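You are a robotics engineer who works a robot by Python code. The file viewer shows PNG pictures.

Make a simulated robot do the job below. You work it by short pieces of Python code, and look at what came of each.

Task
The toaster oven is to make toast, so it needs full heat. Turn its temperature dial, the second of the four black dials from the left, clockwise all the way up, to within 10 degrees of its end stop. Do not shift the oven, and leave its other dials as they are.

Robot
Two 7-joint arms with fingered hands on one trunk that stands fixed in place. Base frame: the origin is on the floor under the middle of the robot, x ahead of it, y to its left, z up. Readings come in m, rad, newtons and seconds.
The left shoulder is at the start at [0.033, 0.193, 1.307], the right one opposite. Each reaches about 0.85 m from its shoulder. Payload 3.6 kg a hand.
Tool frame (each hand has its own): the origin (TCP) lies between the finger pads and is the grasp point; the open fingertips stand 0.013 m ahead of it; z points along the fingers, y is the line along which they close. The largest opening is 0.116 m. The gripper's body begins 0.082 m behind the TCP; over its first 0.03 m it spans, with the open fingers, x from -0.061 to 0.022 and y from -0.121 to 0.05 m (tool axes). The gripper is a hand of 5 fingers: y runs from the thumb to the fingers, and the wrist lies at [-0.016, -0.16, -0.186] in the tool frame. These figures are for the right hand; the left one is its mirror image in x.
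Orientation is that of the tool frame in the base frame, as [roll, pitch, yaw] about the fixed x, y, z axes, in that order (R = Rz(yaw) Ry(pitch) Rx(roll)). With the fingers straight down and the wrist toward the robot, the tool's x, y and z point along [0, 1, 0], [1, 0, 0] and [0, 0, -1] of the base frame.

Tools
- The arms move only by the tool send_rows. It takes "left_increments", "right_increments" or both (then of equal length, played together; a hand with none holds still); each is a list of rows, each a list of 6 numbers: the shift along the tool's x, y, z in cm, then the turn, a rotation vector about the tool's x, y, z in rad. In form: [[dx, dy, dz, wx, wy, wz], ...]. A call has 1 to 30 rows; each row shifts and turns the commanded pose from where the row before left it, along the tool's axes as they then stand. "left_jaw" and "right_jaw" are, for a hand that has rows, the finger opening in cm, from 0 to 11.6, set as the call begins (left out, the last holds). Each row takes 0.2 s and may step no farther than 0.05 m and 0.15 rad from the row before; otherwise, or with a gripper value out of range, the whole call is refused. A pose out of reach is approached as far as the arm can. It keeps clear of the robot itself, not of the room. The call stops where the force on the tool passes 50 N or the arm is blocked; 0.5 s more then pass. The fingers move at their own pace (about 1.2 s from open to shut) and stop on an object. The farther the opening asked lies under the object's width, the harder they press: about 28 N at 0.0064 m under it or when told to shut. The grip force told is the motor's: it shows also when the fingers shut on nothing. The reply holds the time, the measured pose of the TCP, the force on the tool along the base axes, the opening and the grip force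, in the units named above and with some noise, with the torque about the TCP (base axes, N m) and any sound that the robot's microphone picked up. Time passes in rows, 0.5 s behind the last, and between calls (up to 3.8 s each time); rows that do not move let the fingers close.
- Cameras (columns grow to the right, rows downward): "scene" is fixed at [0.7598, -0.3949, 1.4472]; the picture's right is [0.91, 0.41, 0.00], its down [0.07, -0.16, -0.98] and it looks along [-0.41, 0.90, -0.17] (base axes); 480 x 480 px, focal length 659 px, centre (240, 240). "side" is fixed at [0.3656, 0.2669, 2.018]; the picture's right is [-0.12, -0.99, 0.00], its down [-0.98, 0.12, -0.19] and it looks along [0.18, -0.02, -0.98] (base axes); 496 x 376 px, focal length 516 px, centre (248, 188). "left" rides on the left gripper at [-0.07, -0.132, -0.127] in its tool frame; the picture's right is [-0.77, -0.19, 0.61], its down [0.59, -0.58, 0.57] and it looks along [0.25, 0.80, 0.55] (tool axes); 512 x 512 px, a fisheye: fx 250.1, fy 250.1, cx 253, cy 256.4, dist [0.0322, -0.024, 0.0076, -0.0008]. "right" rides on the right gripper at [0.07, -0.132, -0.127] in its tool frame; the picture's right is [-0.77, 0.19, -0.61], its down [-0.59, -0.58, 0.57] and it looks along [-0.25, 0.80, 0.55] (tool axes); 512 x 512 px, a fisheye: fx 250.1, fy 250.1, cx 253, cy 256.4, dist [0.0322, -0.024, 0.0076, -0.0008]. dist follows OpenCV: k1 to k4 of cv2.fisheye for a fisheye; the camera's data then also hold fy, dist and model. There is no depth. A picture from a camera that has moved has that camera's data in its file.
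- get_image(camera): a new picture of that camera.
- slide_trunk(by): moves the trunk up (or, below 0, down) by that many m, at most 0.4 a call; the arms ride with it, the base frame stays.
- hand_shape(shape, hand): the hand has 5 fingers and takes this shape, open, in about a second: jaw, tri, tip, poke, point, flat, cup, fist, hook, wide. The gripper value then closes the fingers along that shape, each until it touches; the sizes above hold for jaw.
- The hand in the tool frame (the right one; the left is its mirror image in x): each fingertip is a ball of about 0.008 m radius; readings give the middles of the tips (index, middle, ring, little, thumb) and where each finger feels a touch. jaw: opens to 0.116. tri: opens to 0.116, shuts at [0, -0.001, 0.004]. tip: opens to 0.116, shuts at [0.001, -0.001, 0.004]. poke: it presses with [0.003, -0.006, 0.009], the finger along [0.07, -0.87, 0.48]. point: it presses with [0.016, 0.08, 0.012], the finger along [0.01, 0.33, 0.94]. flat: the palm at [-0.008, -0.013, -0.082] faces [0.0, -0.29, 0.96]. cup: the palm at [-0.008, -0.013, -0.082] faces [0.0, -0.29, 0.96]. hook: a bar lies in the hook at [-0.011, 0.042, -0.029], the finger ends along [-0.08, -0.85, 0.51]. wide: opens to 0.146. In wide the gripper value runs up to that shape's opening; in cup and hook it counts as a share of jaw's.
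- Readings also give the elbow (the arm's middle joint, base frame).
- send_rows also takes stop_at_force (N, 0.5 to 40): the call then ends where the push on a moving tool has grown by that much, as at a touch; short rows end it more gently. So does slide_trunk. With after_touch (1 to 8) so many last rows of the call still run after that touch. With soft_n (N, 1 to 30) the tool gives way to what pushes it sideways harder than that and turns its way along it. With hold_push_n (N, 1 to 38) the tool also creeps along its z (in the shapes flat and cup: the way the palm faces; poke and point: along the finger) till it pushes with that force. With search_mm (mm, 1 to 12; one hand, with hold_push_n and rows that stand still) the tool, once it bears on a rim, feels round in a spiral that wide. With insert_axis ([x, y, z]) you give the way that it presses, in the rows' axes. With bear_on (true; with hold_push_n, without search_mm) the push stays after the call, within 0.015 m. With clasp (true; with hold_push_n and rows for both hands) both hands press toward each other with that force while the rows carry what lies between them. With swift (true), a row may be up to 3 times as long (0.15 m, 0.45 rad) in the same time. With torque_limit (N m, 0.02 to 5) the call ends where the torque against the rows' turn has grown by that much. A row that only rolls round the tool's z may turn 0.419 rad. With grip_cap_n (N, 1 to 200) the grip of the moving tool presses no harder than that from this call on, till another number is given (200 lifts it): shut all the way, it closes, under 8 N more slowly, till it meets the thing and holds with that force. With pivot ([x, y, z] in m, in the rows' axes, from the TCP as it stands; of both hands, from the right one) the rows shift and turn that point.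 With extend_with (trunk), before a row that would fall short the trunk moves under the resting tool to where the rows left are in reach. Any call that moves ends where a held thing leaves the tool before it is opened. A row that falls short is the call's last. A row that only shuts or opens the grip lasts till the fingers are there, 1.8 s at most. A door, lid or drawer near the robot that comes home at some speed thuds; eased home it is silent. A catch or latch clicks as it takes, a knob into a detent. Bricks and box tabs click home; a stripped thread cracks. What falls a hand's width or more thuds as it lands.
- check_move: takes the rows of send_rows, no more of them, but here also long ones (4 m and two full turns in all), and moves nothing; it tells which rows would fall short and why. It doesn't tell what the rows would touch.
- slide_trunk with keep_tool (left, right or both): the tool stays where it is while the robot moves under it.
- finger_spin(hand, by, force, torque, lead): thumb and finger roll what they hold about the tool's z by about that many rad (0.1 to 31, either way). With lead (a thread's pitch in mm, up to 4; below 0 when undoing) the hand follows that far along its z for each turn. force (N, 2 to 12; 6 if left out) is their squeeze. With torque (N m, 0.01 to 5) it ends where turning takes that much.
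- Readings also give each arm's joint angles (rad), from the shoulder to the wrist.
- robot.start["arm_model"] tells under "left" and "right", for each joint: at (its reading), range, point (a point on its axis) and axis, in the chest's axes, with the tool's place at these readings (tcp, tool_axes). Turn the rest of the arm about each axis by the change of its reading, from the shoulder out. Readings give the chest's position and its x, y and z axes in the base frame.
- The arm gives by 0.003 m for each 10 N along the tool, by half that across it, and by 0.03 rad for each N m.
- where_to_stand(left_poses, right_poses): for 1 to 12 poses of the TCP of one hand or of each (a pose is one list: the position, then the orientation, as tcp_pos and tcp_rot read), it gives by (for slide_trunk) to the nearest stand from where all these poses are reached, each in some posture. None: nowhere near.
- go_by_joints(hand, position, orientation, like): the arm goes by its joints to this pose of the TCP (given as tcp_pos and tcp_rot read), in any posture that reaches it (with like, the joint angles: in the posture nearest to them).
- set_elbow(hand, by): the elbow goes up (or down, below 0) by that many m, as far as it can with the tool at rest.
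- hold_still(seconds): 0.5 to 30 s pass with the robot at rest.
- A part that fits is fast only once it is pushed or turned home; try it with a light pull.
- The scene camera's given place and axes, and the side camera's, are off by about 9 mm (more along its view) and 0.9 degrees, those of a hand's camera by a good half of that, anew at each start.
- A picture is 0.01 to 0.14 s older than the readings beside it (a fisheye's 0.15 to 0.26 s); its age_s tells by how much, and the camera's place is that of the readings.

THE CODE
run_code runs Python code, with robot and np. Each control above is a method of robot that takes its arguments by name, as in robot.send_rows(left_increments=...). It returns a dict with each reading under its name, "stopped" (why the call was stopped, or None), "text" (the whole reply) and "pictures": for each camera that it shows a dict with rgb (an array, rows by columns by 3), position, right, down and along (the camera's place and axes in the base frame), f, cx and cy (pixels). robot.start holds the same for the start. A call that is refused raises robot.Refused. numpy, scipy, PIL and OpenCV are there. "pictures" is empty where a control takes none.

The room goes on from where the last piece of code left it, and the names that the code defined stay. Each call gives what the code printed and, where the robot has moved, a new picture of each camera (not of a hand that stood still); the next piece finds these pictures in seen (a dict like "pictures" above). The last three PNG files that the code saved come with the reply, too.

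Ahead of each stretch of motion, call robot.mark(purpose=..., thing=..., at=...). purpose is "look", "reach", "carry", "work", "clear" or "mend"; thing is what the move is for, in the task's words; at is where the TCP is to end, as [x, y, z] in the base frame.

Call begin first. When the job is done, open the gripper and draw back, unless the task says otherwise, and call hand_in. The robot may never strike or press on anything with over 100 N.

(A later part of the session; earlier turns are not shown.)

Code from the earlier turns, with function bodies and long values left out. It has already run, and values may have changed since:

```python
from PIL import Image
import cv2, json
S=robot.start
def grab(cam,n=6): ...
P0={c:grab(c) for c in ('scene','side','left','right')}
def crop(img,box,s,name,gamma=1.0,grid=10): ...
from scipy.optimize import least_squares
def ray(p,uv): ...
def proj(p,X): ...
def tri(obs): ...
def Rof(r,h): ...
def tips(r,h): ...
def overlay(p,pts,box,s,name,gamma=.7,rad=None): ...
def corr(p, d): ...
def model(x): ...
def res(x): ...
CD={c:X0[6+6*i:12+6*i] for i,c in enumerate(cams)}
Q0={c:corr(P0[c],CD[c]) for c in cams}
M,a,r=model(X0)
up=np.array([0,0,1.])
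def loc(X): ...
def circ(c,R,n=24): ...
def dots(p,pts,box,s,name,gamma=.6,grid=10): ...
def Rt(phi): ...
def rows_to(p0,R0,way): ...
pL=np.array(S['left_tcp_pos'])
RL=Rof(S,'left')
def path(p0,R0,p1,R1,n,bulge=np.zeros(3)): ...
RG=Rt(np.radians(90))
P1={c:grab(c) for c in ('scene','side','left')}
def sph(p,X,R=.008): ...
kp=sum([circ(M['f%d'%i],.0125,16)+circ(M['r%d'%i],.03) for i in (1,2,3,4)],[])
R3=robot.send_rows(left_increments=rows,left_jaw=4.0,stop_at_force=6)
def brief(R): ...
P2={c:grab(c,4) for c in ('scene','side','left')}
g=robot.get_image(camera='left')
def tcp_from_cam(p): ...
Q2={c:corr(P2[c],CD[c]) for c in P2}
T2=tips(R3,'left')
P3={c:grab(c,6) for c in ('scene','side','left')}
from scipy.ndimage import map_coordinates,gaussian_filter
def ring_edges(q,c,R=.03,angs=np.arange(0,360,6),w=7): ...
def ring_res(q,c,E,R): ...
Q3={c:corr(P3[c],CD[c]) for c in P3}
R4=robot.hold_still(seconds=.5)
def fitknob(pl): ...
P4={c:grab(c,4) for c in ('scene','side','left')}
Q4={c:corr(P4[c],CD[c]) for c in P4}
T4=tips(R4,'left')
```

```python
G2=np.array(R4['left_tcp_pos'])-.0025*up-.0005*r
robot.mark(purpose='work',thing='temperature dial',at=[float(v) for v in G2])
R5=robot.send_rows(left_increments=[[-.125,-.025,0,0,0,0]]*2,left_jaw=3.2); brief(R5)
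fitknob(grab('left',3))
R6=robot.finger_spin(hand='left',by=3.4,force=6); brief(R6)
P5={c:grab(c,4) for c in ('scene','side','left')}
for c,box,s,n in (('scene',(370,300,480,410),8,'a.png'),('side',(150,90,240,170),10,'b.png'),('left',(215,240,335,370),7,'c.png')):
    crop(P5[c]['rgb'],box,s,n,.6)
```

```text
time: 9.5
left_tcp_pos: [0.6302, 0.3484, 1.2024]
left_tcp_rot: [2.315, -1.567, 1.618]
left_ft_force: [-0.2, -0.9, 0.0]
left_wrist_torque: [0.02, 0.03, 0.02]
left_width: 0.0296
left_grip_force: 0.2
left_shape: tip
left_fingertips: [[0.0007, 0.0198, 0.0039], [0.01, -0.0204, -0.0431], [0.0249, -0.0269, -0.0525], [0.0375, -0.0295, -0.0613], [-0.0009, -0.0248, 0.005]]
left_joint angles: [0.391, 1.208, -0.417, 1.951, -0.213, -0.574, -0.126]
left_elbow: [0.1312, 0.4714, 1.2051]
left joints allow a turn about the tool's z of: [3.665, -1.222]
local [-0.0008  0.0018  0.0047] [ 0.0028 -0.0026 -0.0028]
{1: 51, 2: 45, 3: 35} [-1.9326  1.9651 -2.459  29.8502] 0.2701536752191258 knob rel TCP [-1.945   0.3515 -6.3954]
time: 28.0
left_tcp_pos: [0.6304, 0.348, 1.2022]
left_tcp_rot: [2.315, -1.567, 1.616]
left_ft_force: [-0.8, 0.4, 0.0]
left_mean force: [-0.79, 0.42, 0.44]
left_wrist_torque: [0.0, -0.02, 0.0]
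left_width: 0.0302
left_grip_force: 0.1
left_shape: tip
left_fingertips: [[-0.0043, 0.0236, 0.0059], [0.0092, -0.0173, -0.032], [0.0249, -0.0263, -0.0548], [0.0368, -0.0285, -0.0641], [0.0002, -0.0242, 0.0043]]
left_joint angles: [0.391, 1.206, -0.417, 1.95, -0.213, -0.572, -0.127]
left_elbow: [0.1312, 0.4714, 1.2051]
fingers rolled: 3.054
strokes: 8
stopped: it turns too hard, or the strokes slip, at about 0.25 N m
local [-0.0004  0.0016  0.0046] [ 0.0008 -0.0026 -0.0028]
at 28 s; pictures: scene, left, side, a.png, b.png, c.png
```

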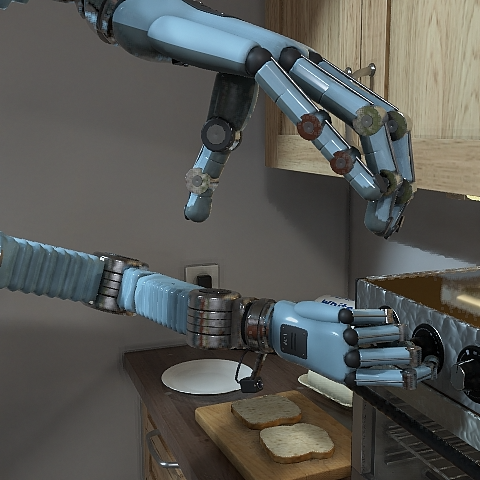

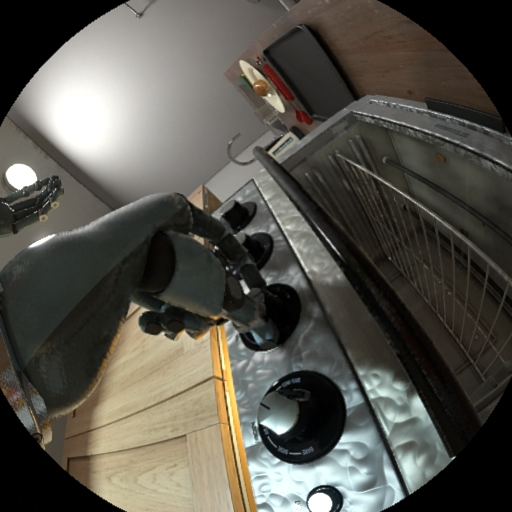

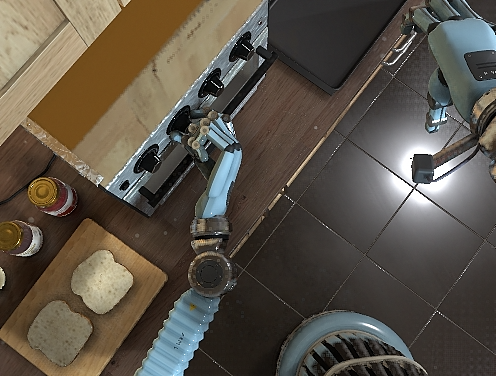

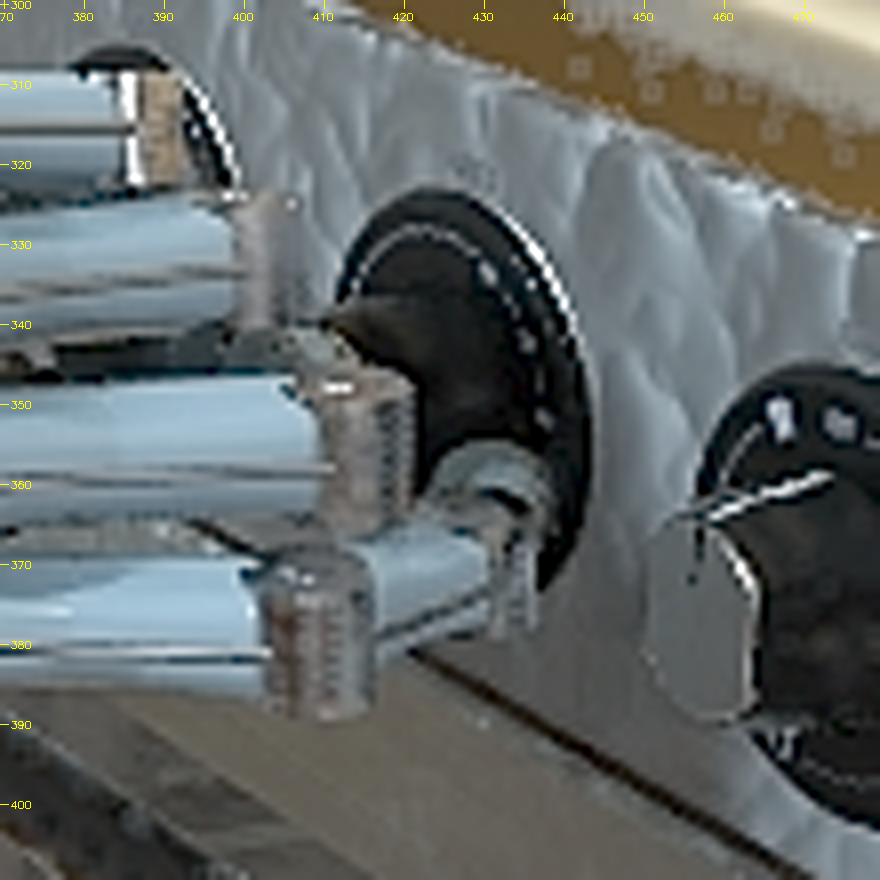

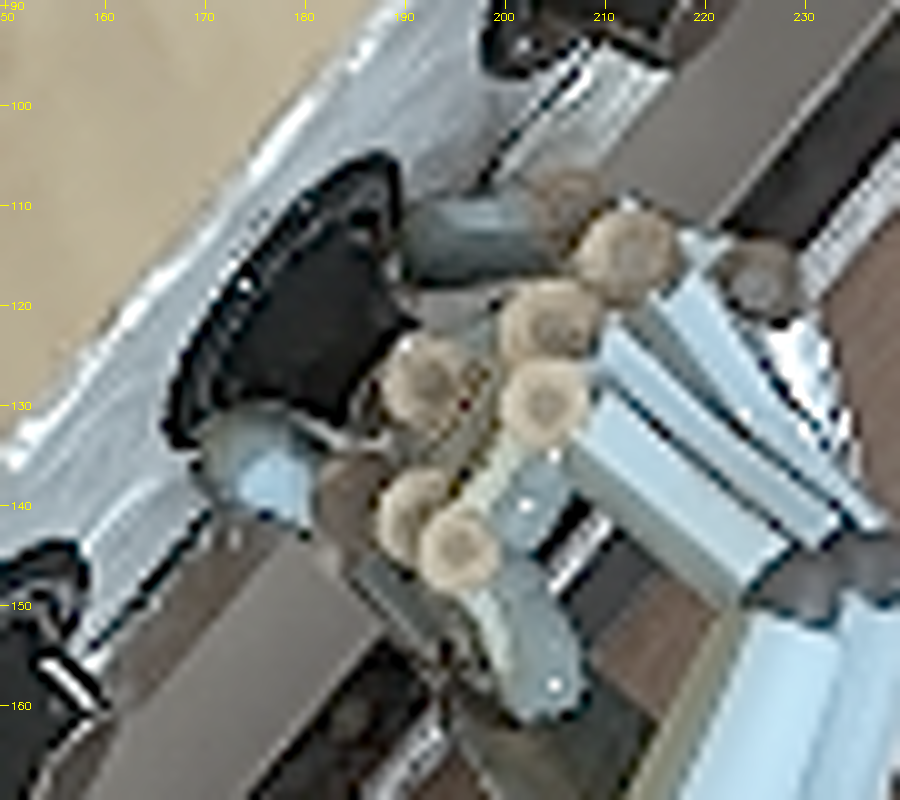

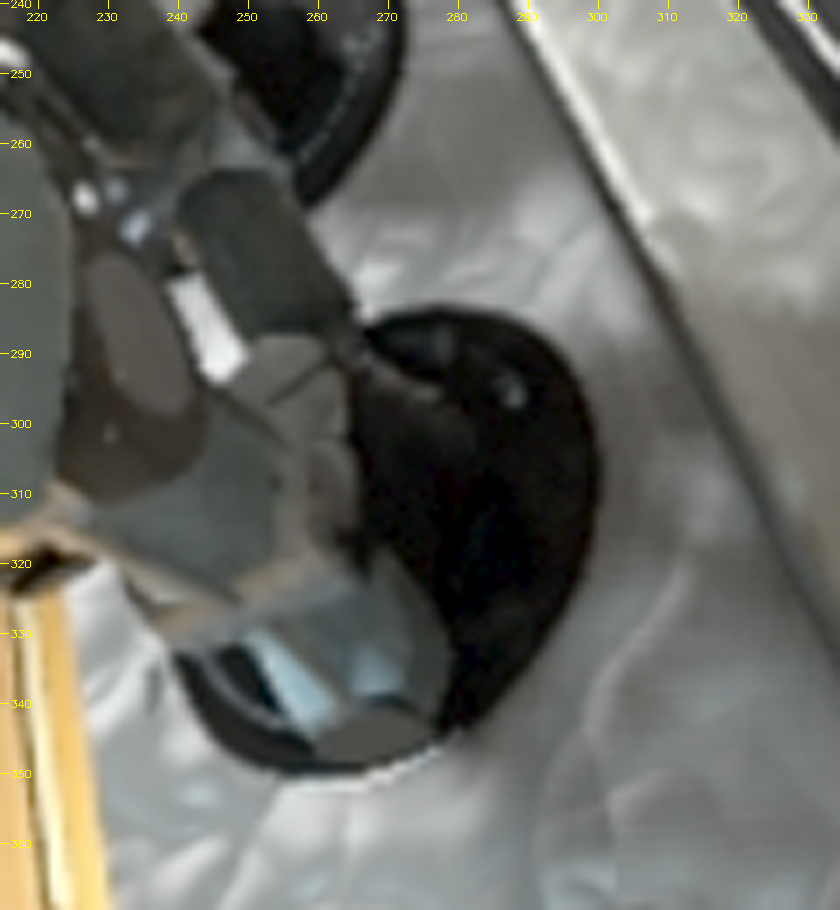

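```python
def rect(q,c,half=.036,N=720,gamma=.5):
    s=np.linspace(-half,half,N); U,V=np.meshgrid(s,-s)
    X=c+U[...,None]*r+V[...,None]*up; v=X-q['position']
    cx,cy,cz=v@q['right'],v@q['down'],v@q['along']
    if q.get('model')=='fisheye':
        rr=np.hypot(cx,cy); t=np.arctan2(rr,cz); k=q['dist']; td=t*(1+k[0]*t**2+k[1]*t**4+k[2]*t**6+k[3]*t**8)
        mx,my=q['cx']+q['f']*td*cx/rr,q['cy']+q['f']*td*cy/rr
    else: mx,my=q['cx']+q['f']*cx/cz,q['cy']+q['f']*cy/cz
    im=cv2.remap(q['rgb'],mx.astype(np.float32),my.astype(np.float32),cv2.INTER_CUBIC)
    im=(255*(im/255.)**gamma).astype(np.uint8).copy()
    for d in range(0,360,30):
        e=np.array([np.sin(np.radians(d)),-np.cos(np.radians(d))])
        cv2.line(im,tuple((N/2+e*N*.46).astype(int).tolist()),tuple((N/2+e*N*.49).astype(int).tolist()),(255,0,0),1)
        cv2.putText(im,str(d),tuple((N/2+e*N*.44-[10,0]).astype(int).tolist()),0,.4,(255,255,0),1)
    return im
def off(pl):
    q=corr(pl,CD['left']); Es={i:ring_edges(q,M['r%d'%i]) for i in (1,2,3)}
    f=lambda x: np.array(sum([ring_res(q,M['r%d'%i]+x[0]*r+x[1]*up+x[2]*a,Es[i],x[3]) for i in Es],[]))
    x=least_squares(f,[0,0,0,.03],loss='soft_l1',f_scale=.4,x_scale=.001).x
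    return q,x[0]*r+x[1]*up+x[2]*a
L5=grab('left',12)
q1,o1=off(P1['left']); q5,o5=off(L5)
Image.fromarray(np.hstack([rect(Q0['scene'],M['r2']-.002*a),rect(q1,M['r2']+o1-.001*a)])).save('a.png')
Image.fromarray(np.hstack([rect(q5,M['r2']+o5-.001*a),rect(q5,M['f2']+o5,half=.02,gamma=.7)])).save('b.png')
```

```text
at 28 s; pictures: a.png, b.png
```

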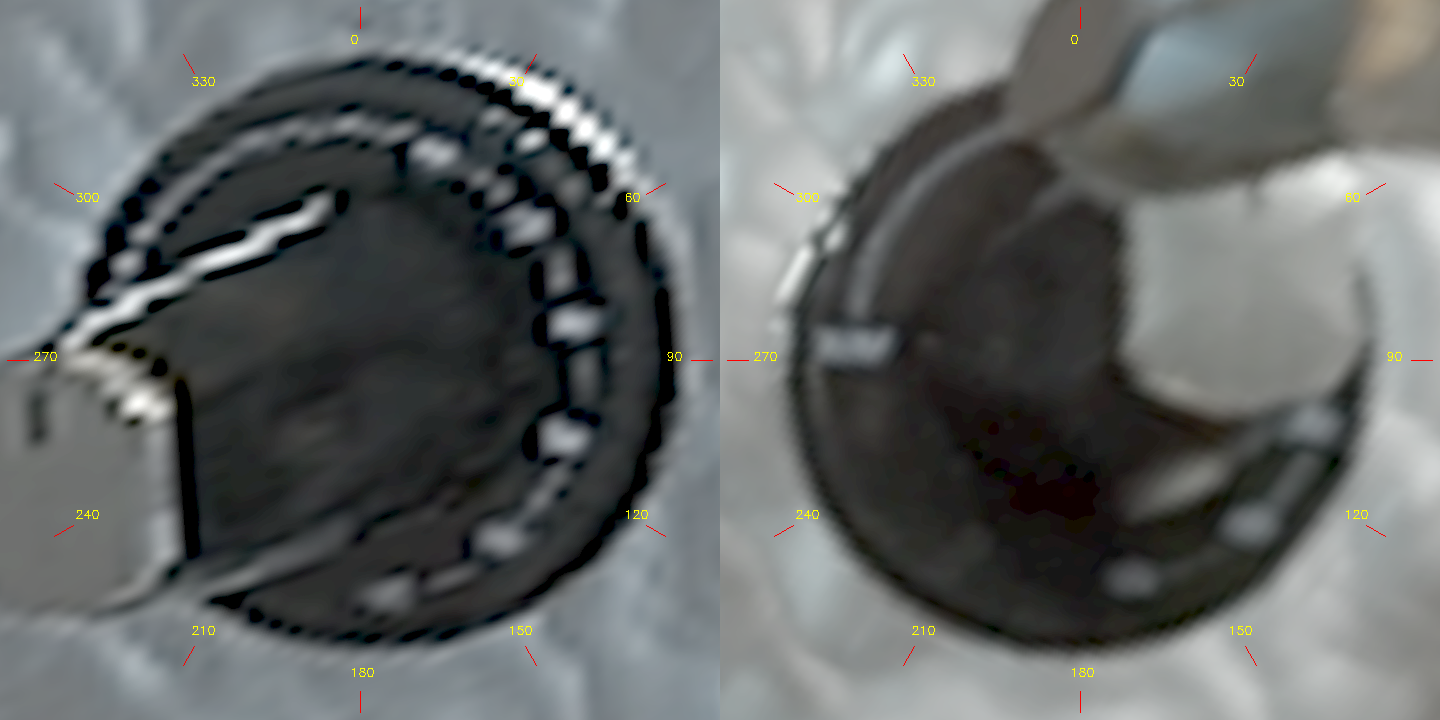

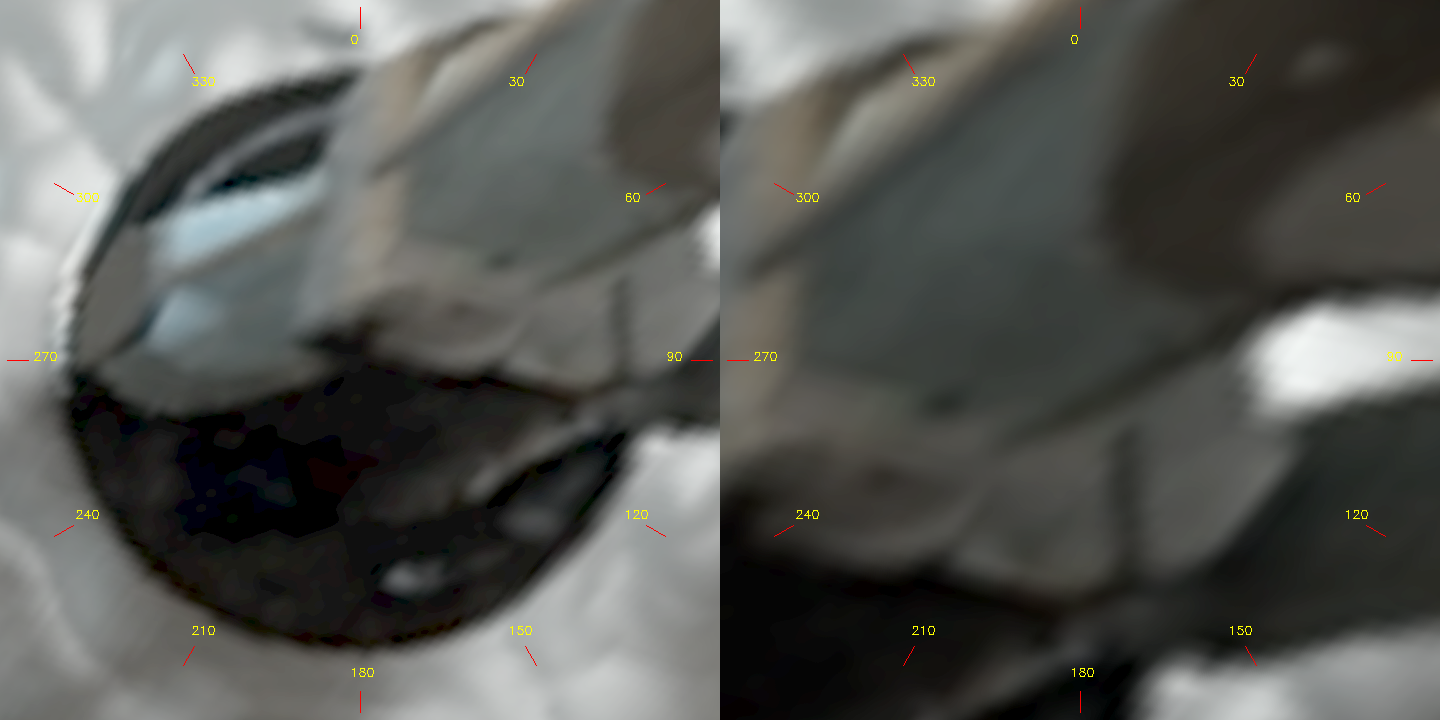

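```python
rows=[[0,0,0,0,0,0]]+[[0,0,-z,0,0,0] for z in (.4,1.2,2.,2.4,2.4,2.,1.2,.4)]
ck=robot.check_move(left_increments=rows)['text']; print(ck)
if ck.startswith('every row'):
    robot.mark(purpose='clear',thing='temperature dial',at=[float(v) for v in np.array(R6['left_tcp_pos'])-.12*a])
    R7=robot.send_rows(left_increments=rows,left_jaw=6.0); brief(R7)
    P7={c:grab(c,8) for c in ('scene','side','left')}
    for c,box,s,n in (('scene',(345,270,480,410),5,'a.png'),('side',(100,10,280,220),4,'b.png')):
        crop(P0[c]['rgb'],box,s,'t0.png',.6); crop(P7[c]['rgb'],box,s,'t1.png',.6)
        Image.fromarray(np.hstack([np.array(Image.open('t0.png')),np.array(Image.open('t1.png'))])).save(n)
    q7=corr(P7['left'],CD['left'])
    Image.fromarray(np.hstack([rect(corr(P7['scene'],CD['scene']),M['f2'],half=.02,gamma=.7),rect(q7,M['f2'],half=.02,gamma=.7)])).save('c.png')
```

```text
every row is in reach
left fingertips at the last pose, as now bent (base frame): [[0.567, 0.25, 1.197], [0.511, 0.253, 1.211], [0.489, 0.243, 1.226], [0.482, 0.237, 1.238], [0.533, 0.284, 1.201]]
time: 30.6
left_tcp_pos: [0.5467, 0.2621, 1.2001]
left_tcp_rot: [2.824, -1.568, 1.108]
left_ft_force: [0.0, -0.6, -0.2]
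left_wrist_torque: [0.01, -0.03, 0.0]
left_width: 0.0605
left_grip_force: 0.0
left_shape: tip
left_fingertips: [[0.0004, 0.0374, 0.0053], [0.0088, -0.0211, -0.041], [0.0264, -0.0257, -0.0518], [0.036, -0.0293, -0.0605], [0.0009, -0.0385, 0.0052]]
left_joint angles: [0.312, 1.157, -0.463, 2.351, -0.284, -0.951, -0.187]
left_elbow: [0.1217, 0.4668, 1.184]
left joints allow a turn about the tool's z of: [3.142, -3.665]
local [ 0.0008 -0.0005 -0.1153] [ 0.0018 -0.0027 -0.0009]
at 31 s; pictures: scene, left, side, t1.png, b.png, c.png
```

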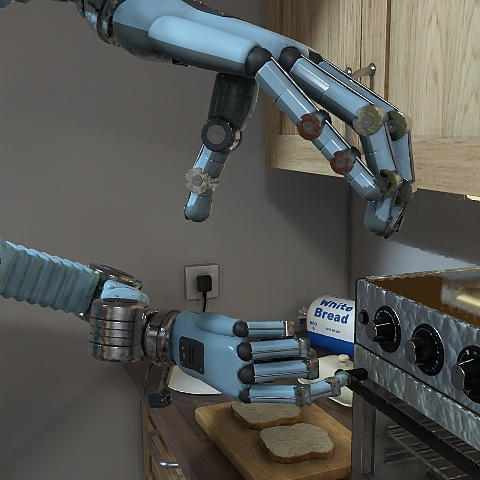

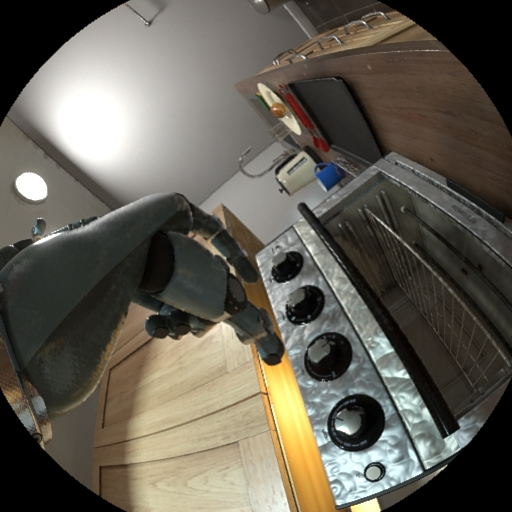

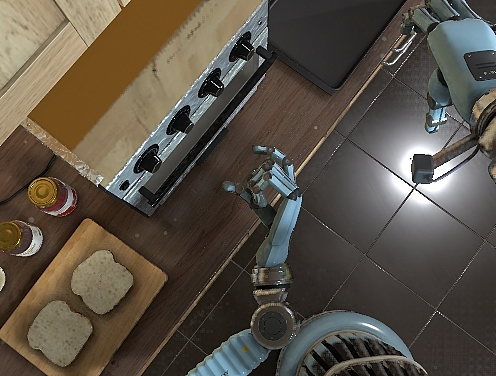

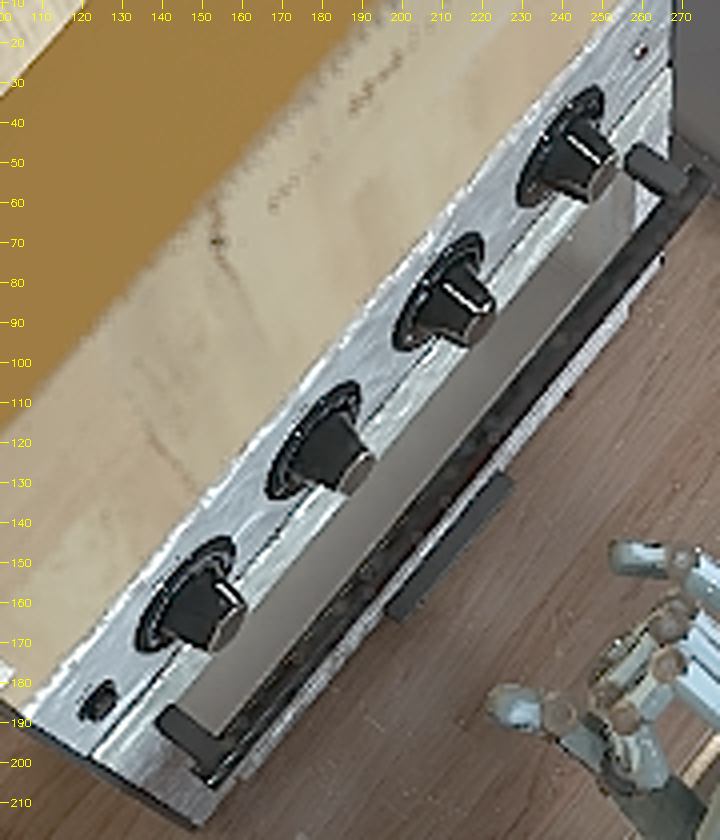

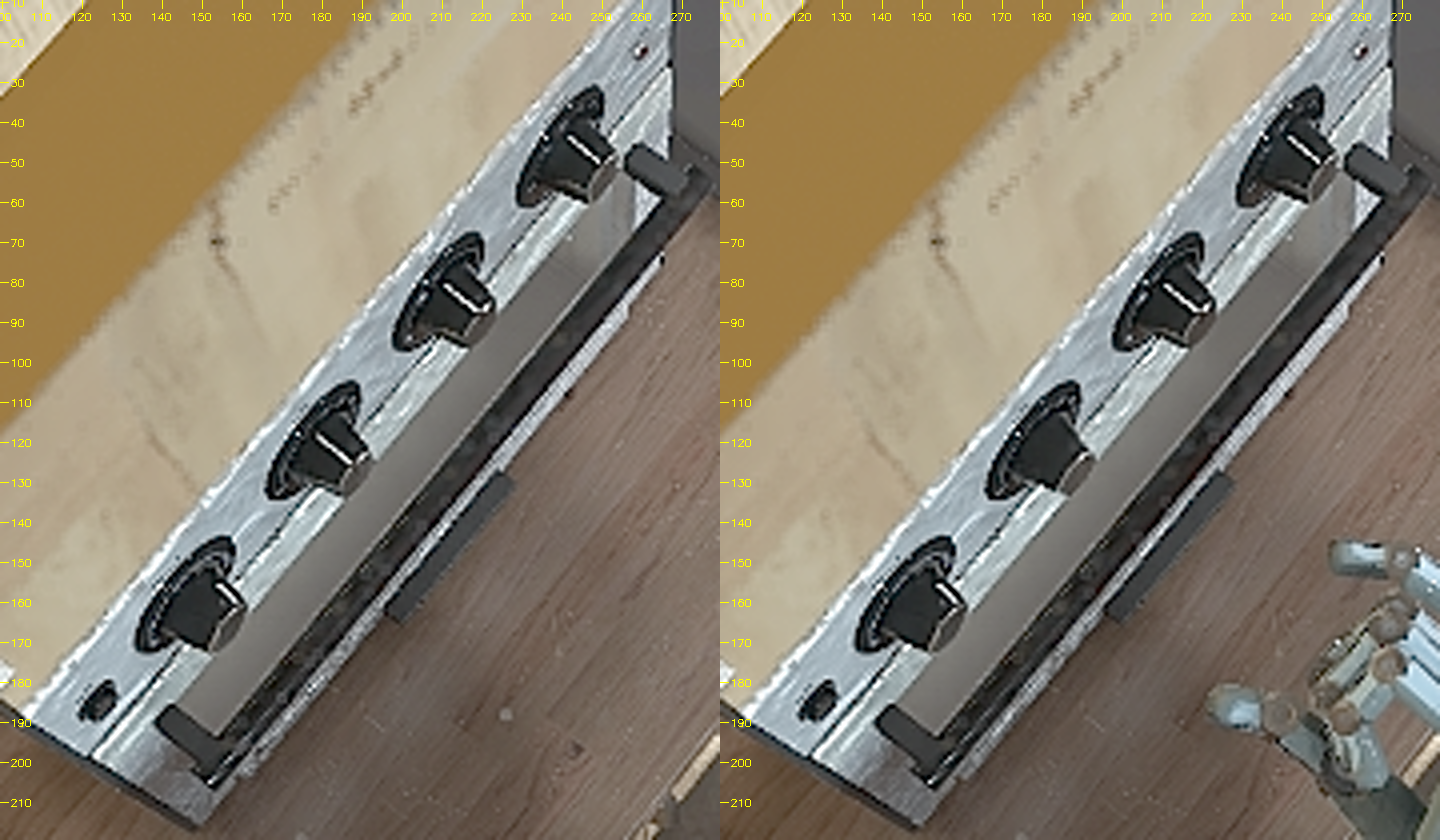

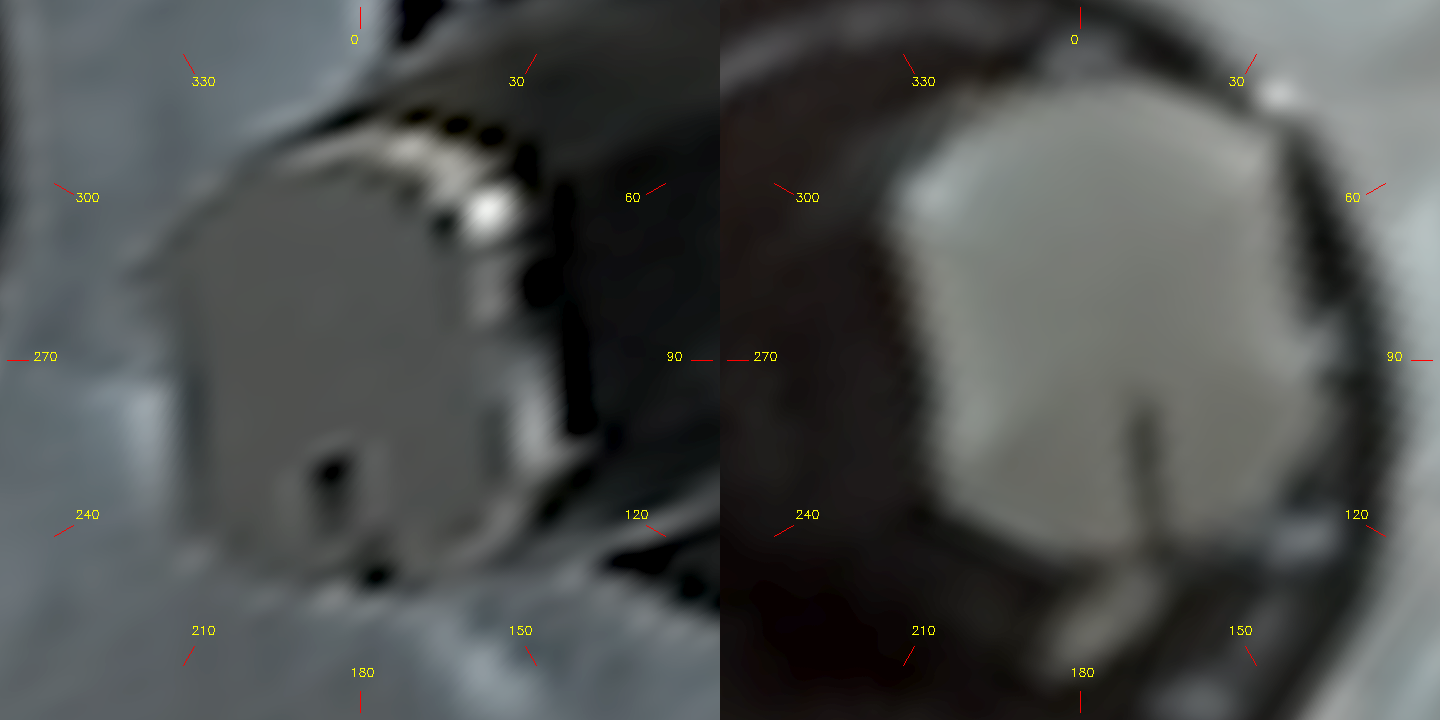

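```python
L7=grab('left',16); SC7=grab('scene',16)
def off2(pl):
    q0=corr(pl,CD['left']); Es={i:ring_edges(q0,M['r%d'%i],w=5) for i in (1,2,3,4)}
    f=lambda x: np.r_[sum([ring_res(corr(q0,x[:6]),M['r%d'%i],Es[i],x[6]) for i in Es],[]),x[:6]/.05]
    so=least_squares(f,[0,0,0,0,0,0,.03],loss='soft_l1',f_scale=.4,x_scale=.001); print(so.x,np.median(np.abs(so.fun)))
    return corr(q0,so.x[:6])
q7=off2(L7); q5b=off2(L5); q1b=off2(P1['left'])
Image.fromarray(np.hstack([rect(q7,M['f%d'%i],half=.018,N=500,gamma=.8) for i in (2,3,4)])).save('a.png')
Image.fromarray(np.hstack([rect(q,M['f2'],half=.018,N=500,gamma=.8) for q in (q1b,q5b,q7)])).save('b.png')
s7=corr(SC7,CD['scene'])
Image.fromarray(np.hstack([rect(Q0['scene'],M['f2'],half=.018,N=500,gamma=.7),rect(s7,M['f2'],half=.018,N=500,gamma=.7),rect(s7,M['r2']-.002*a,half=.036,N=500)])).save('c.png')
```

```text
[ 0.003   0.0075  0.0032  0.0154 -0.0011 -0.0108  0.0295] 0.2900705104893972
[-0.0006  0.0015  0.002   0.0095  0.0114 -0.0159  0.0295] 0.286648504395819
[-0.      0.0019  0.0031 -0.0001  0.0034 -0.0115  0.0296] 0.2646180615959795
at 31 s; pictures: a.png, b.png, c.png
```

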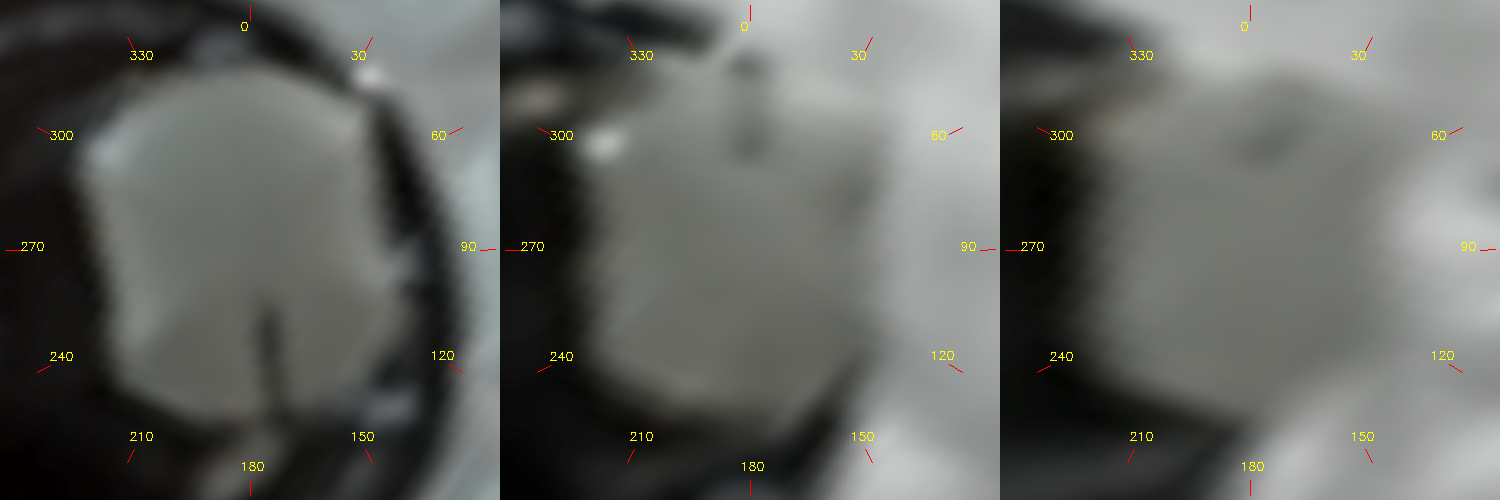

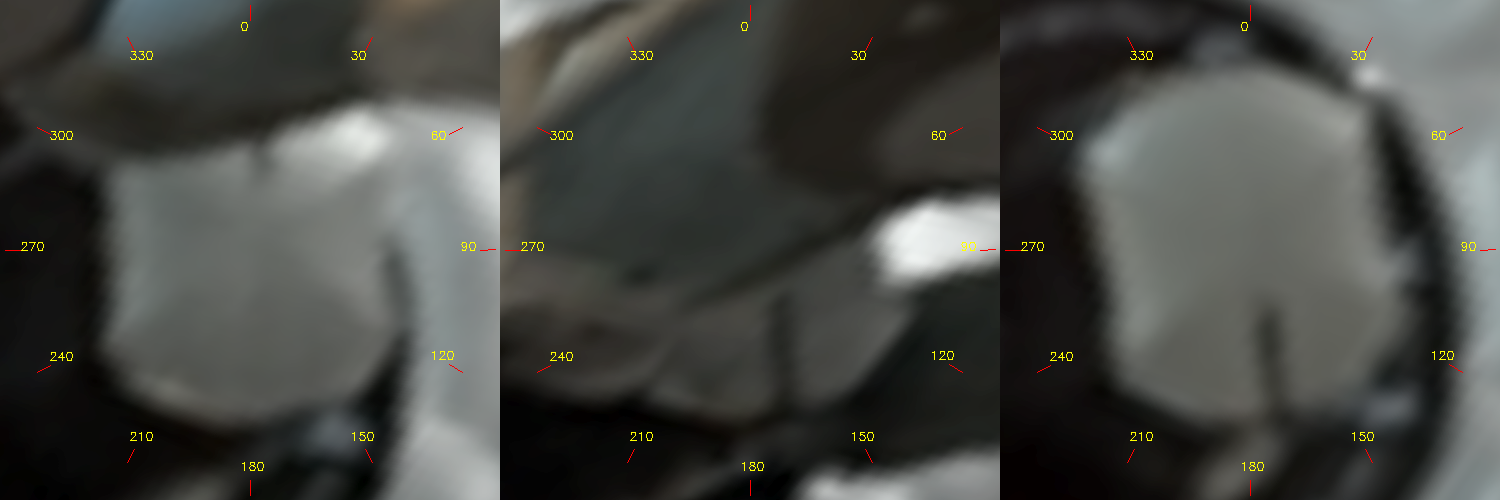

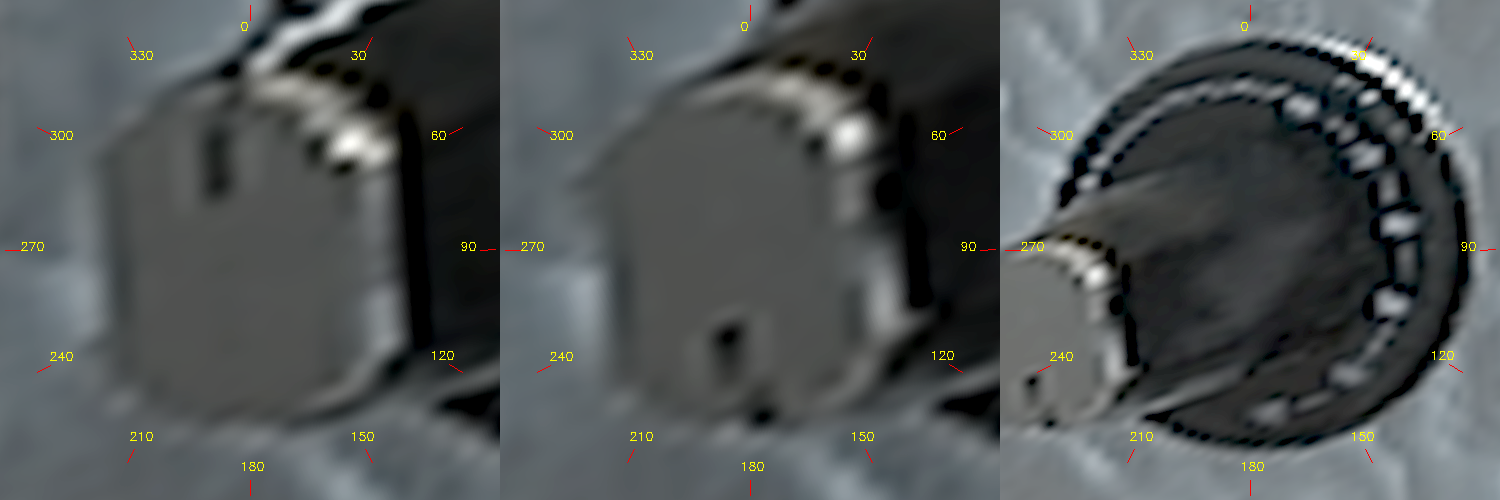

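```python
def z(img,box,s,g=.45):
    x0,y0,x1,y1=box
    return cv2.resize((255*(img[y0:y1,x0:x1]/255.)**g).astype(np.uint8),None,fx=s,fy=s,interpolation=cv2.INTER_CUBIC)
SD7=grab('side',16)
Image.fromarray(np.hstack([z(p['rgb'],(400,325,440,372),12) for p in (P4['scene'],P5['scene'],SC7)])).save('a.png')
Image.fromarray(np.hstack([z(p['rgb'],(165,105,198,138),15) for p in (P0['side'],P5['side'],SD7)])).save('b.png')
q2b=off2(P3['left'])
Image.fromarray(np.hstack([rect(q,M['f2']+.004*a,half=.03,N=500,gamma=.5) for q in (q2b,q5b,q7)])).save('c.png')
```

```text
[ 0.0019 -0.0006  0.0011  0.0031  0.0026 -0.0048  0.0298] 0.2607116377631169
at 31 s; pictures: a.png, b.png, c.png
```

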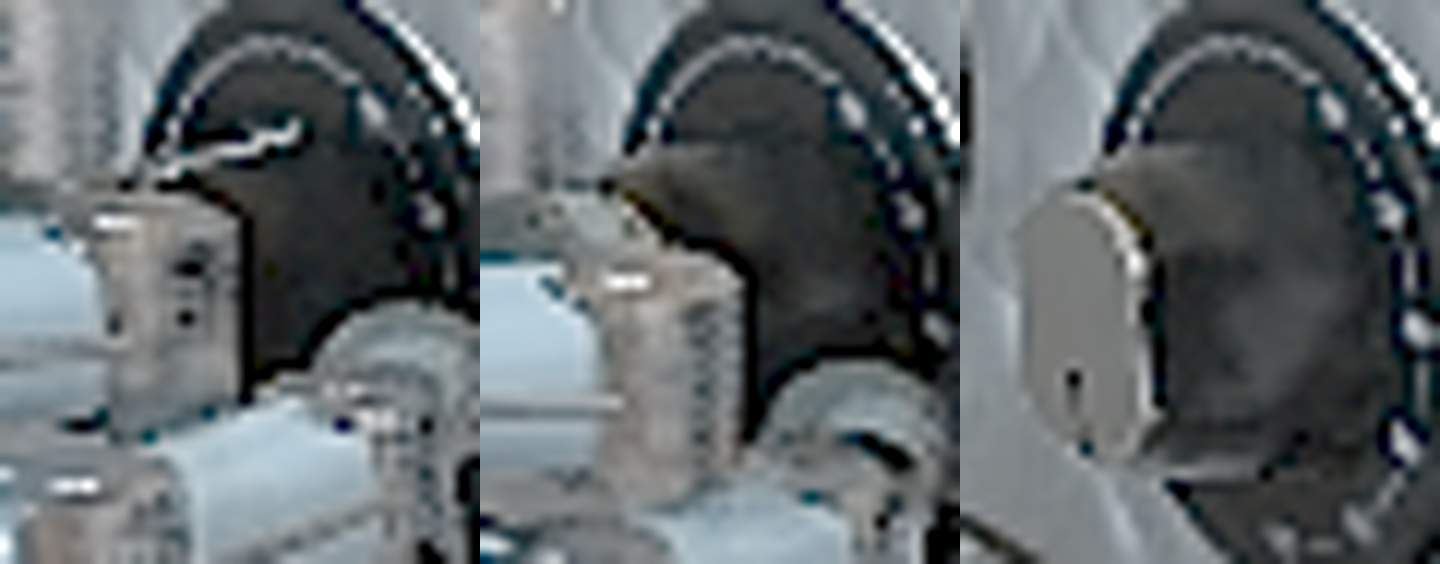

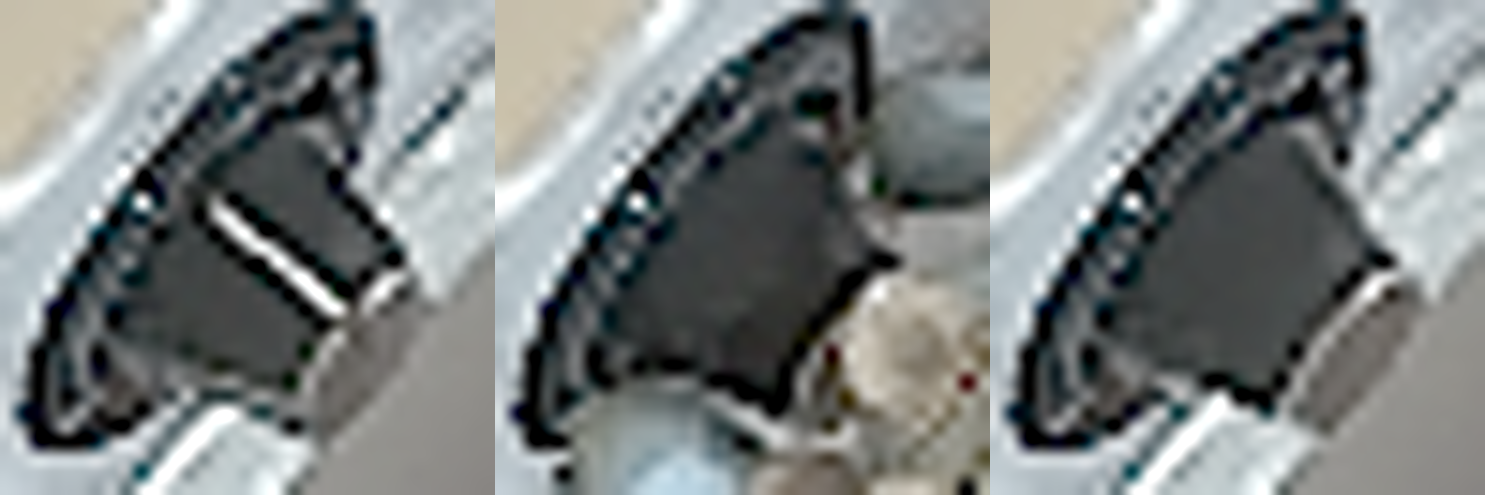

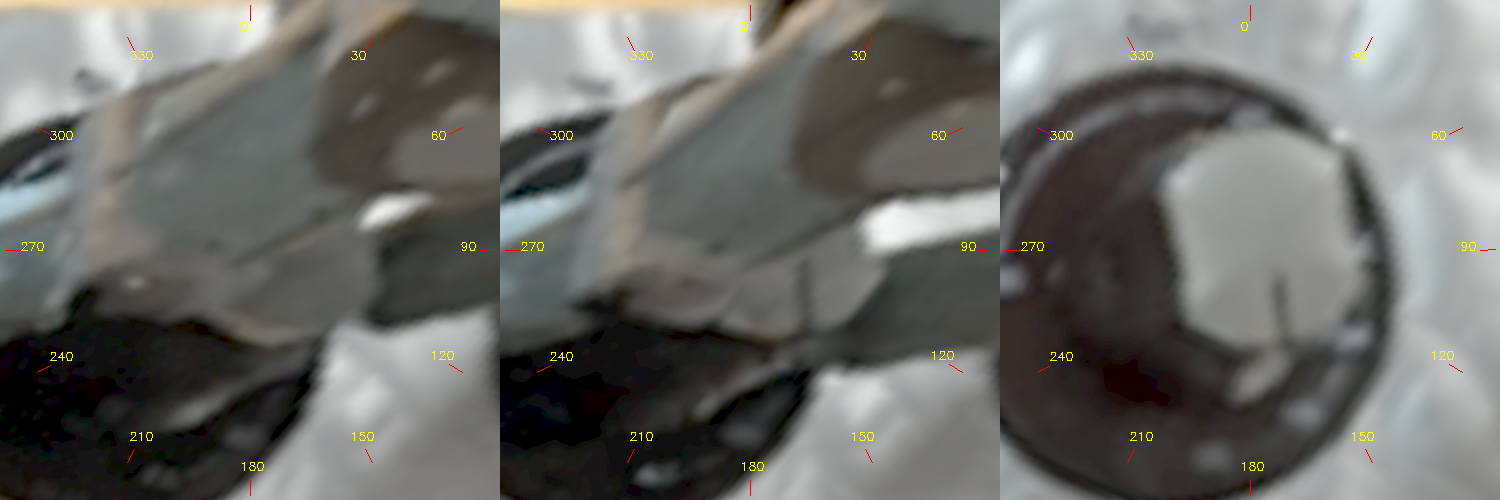

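Request:
hand_in()

```text
Handed in.
```

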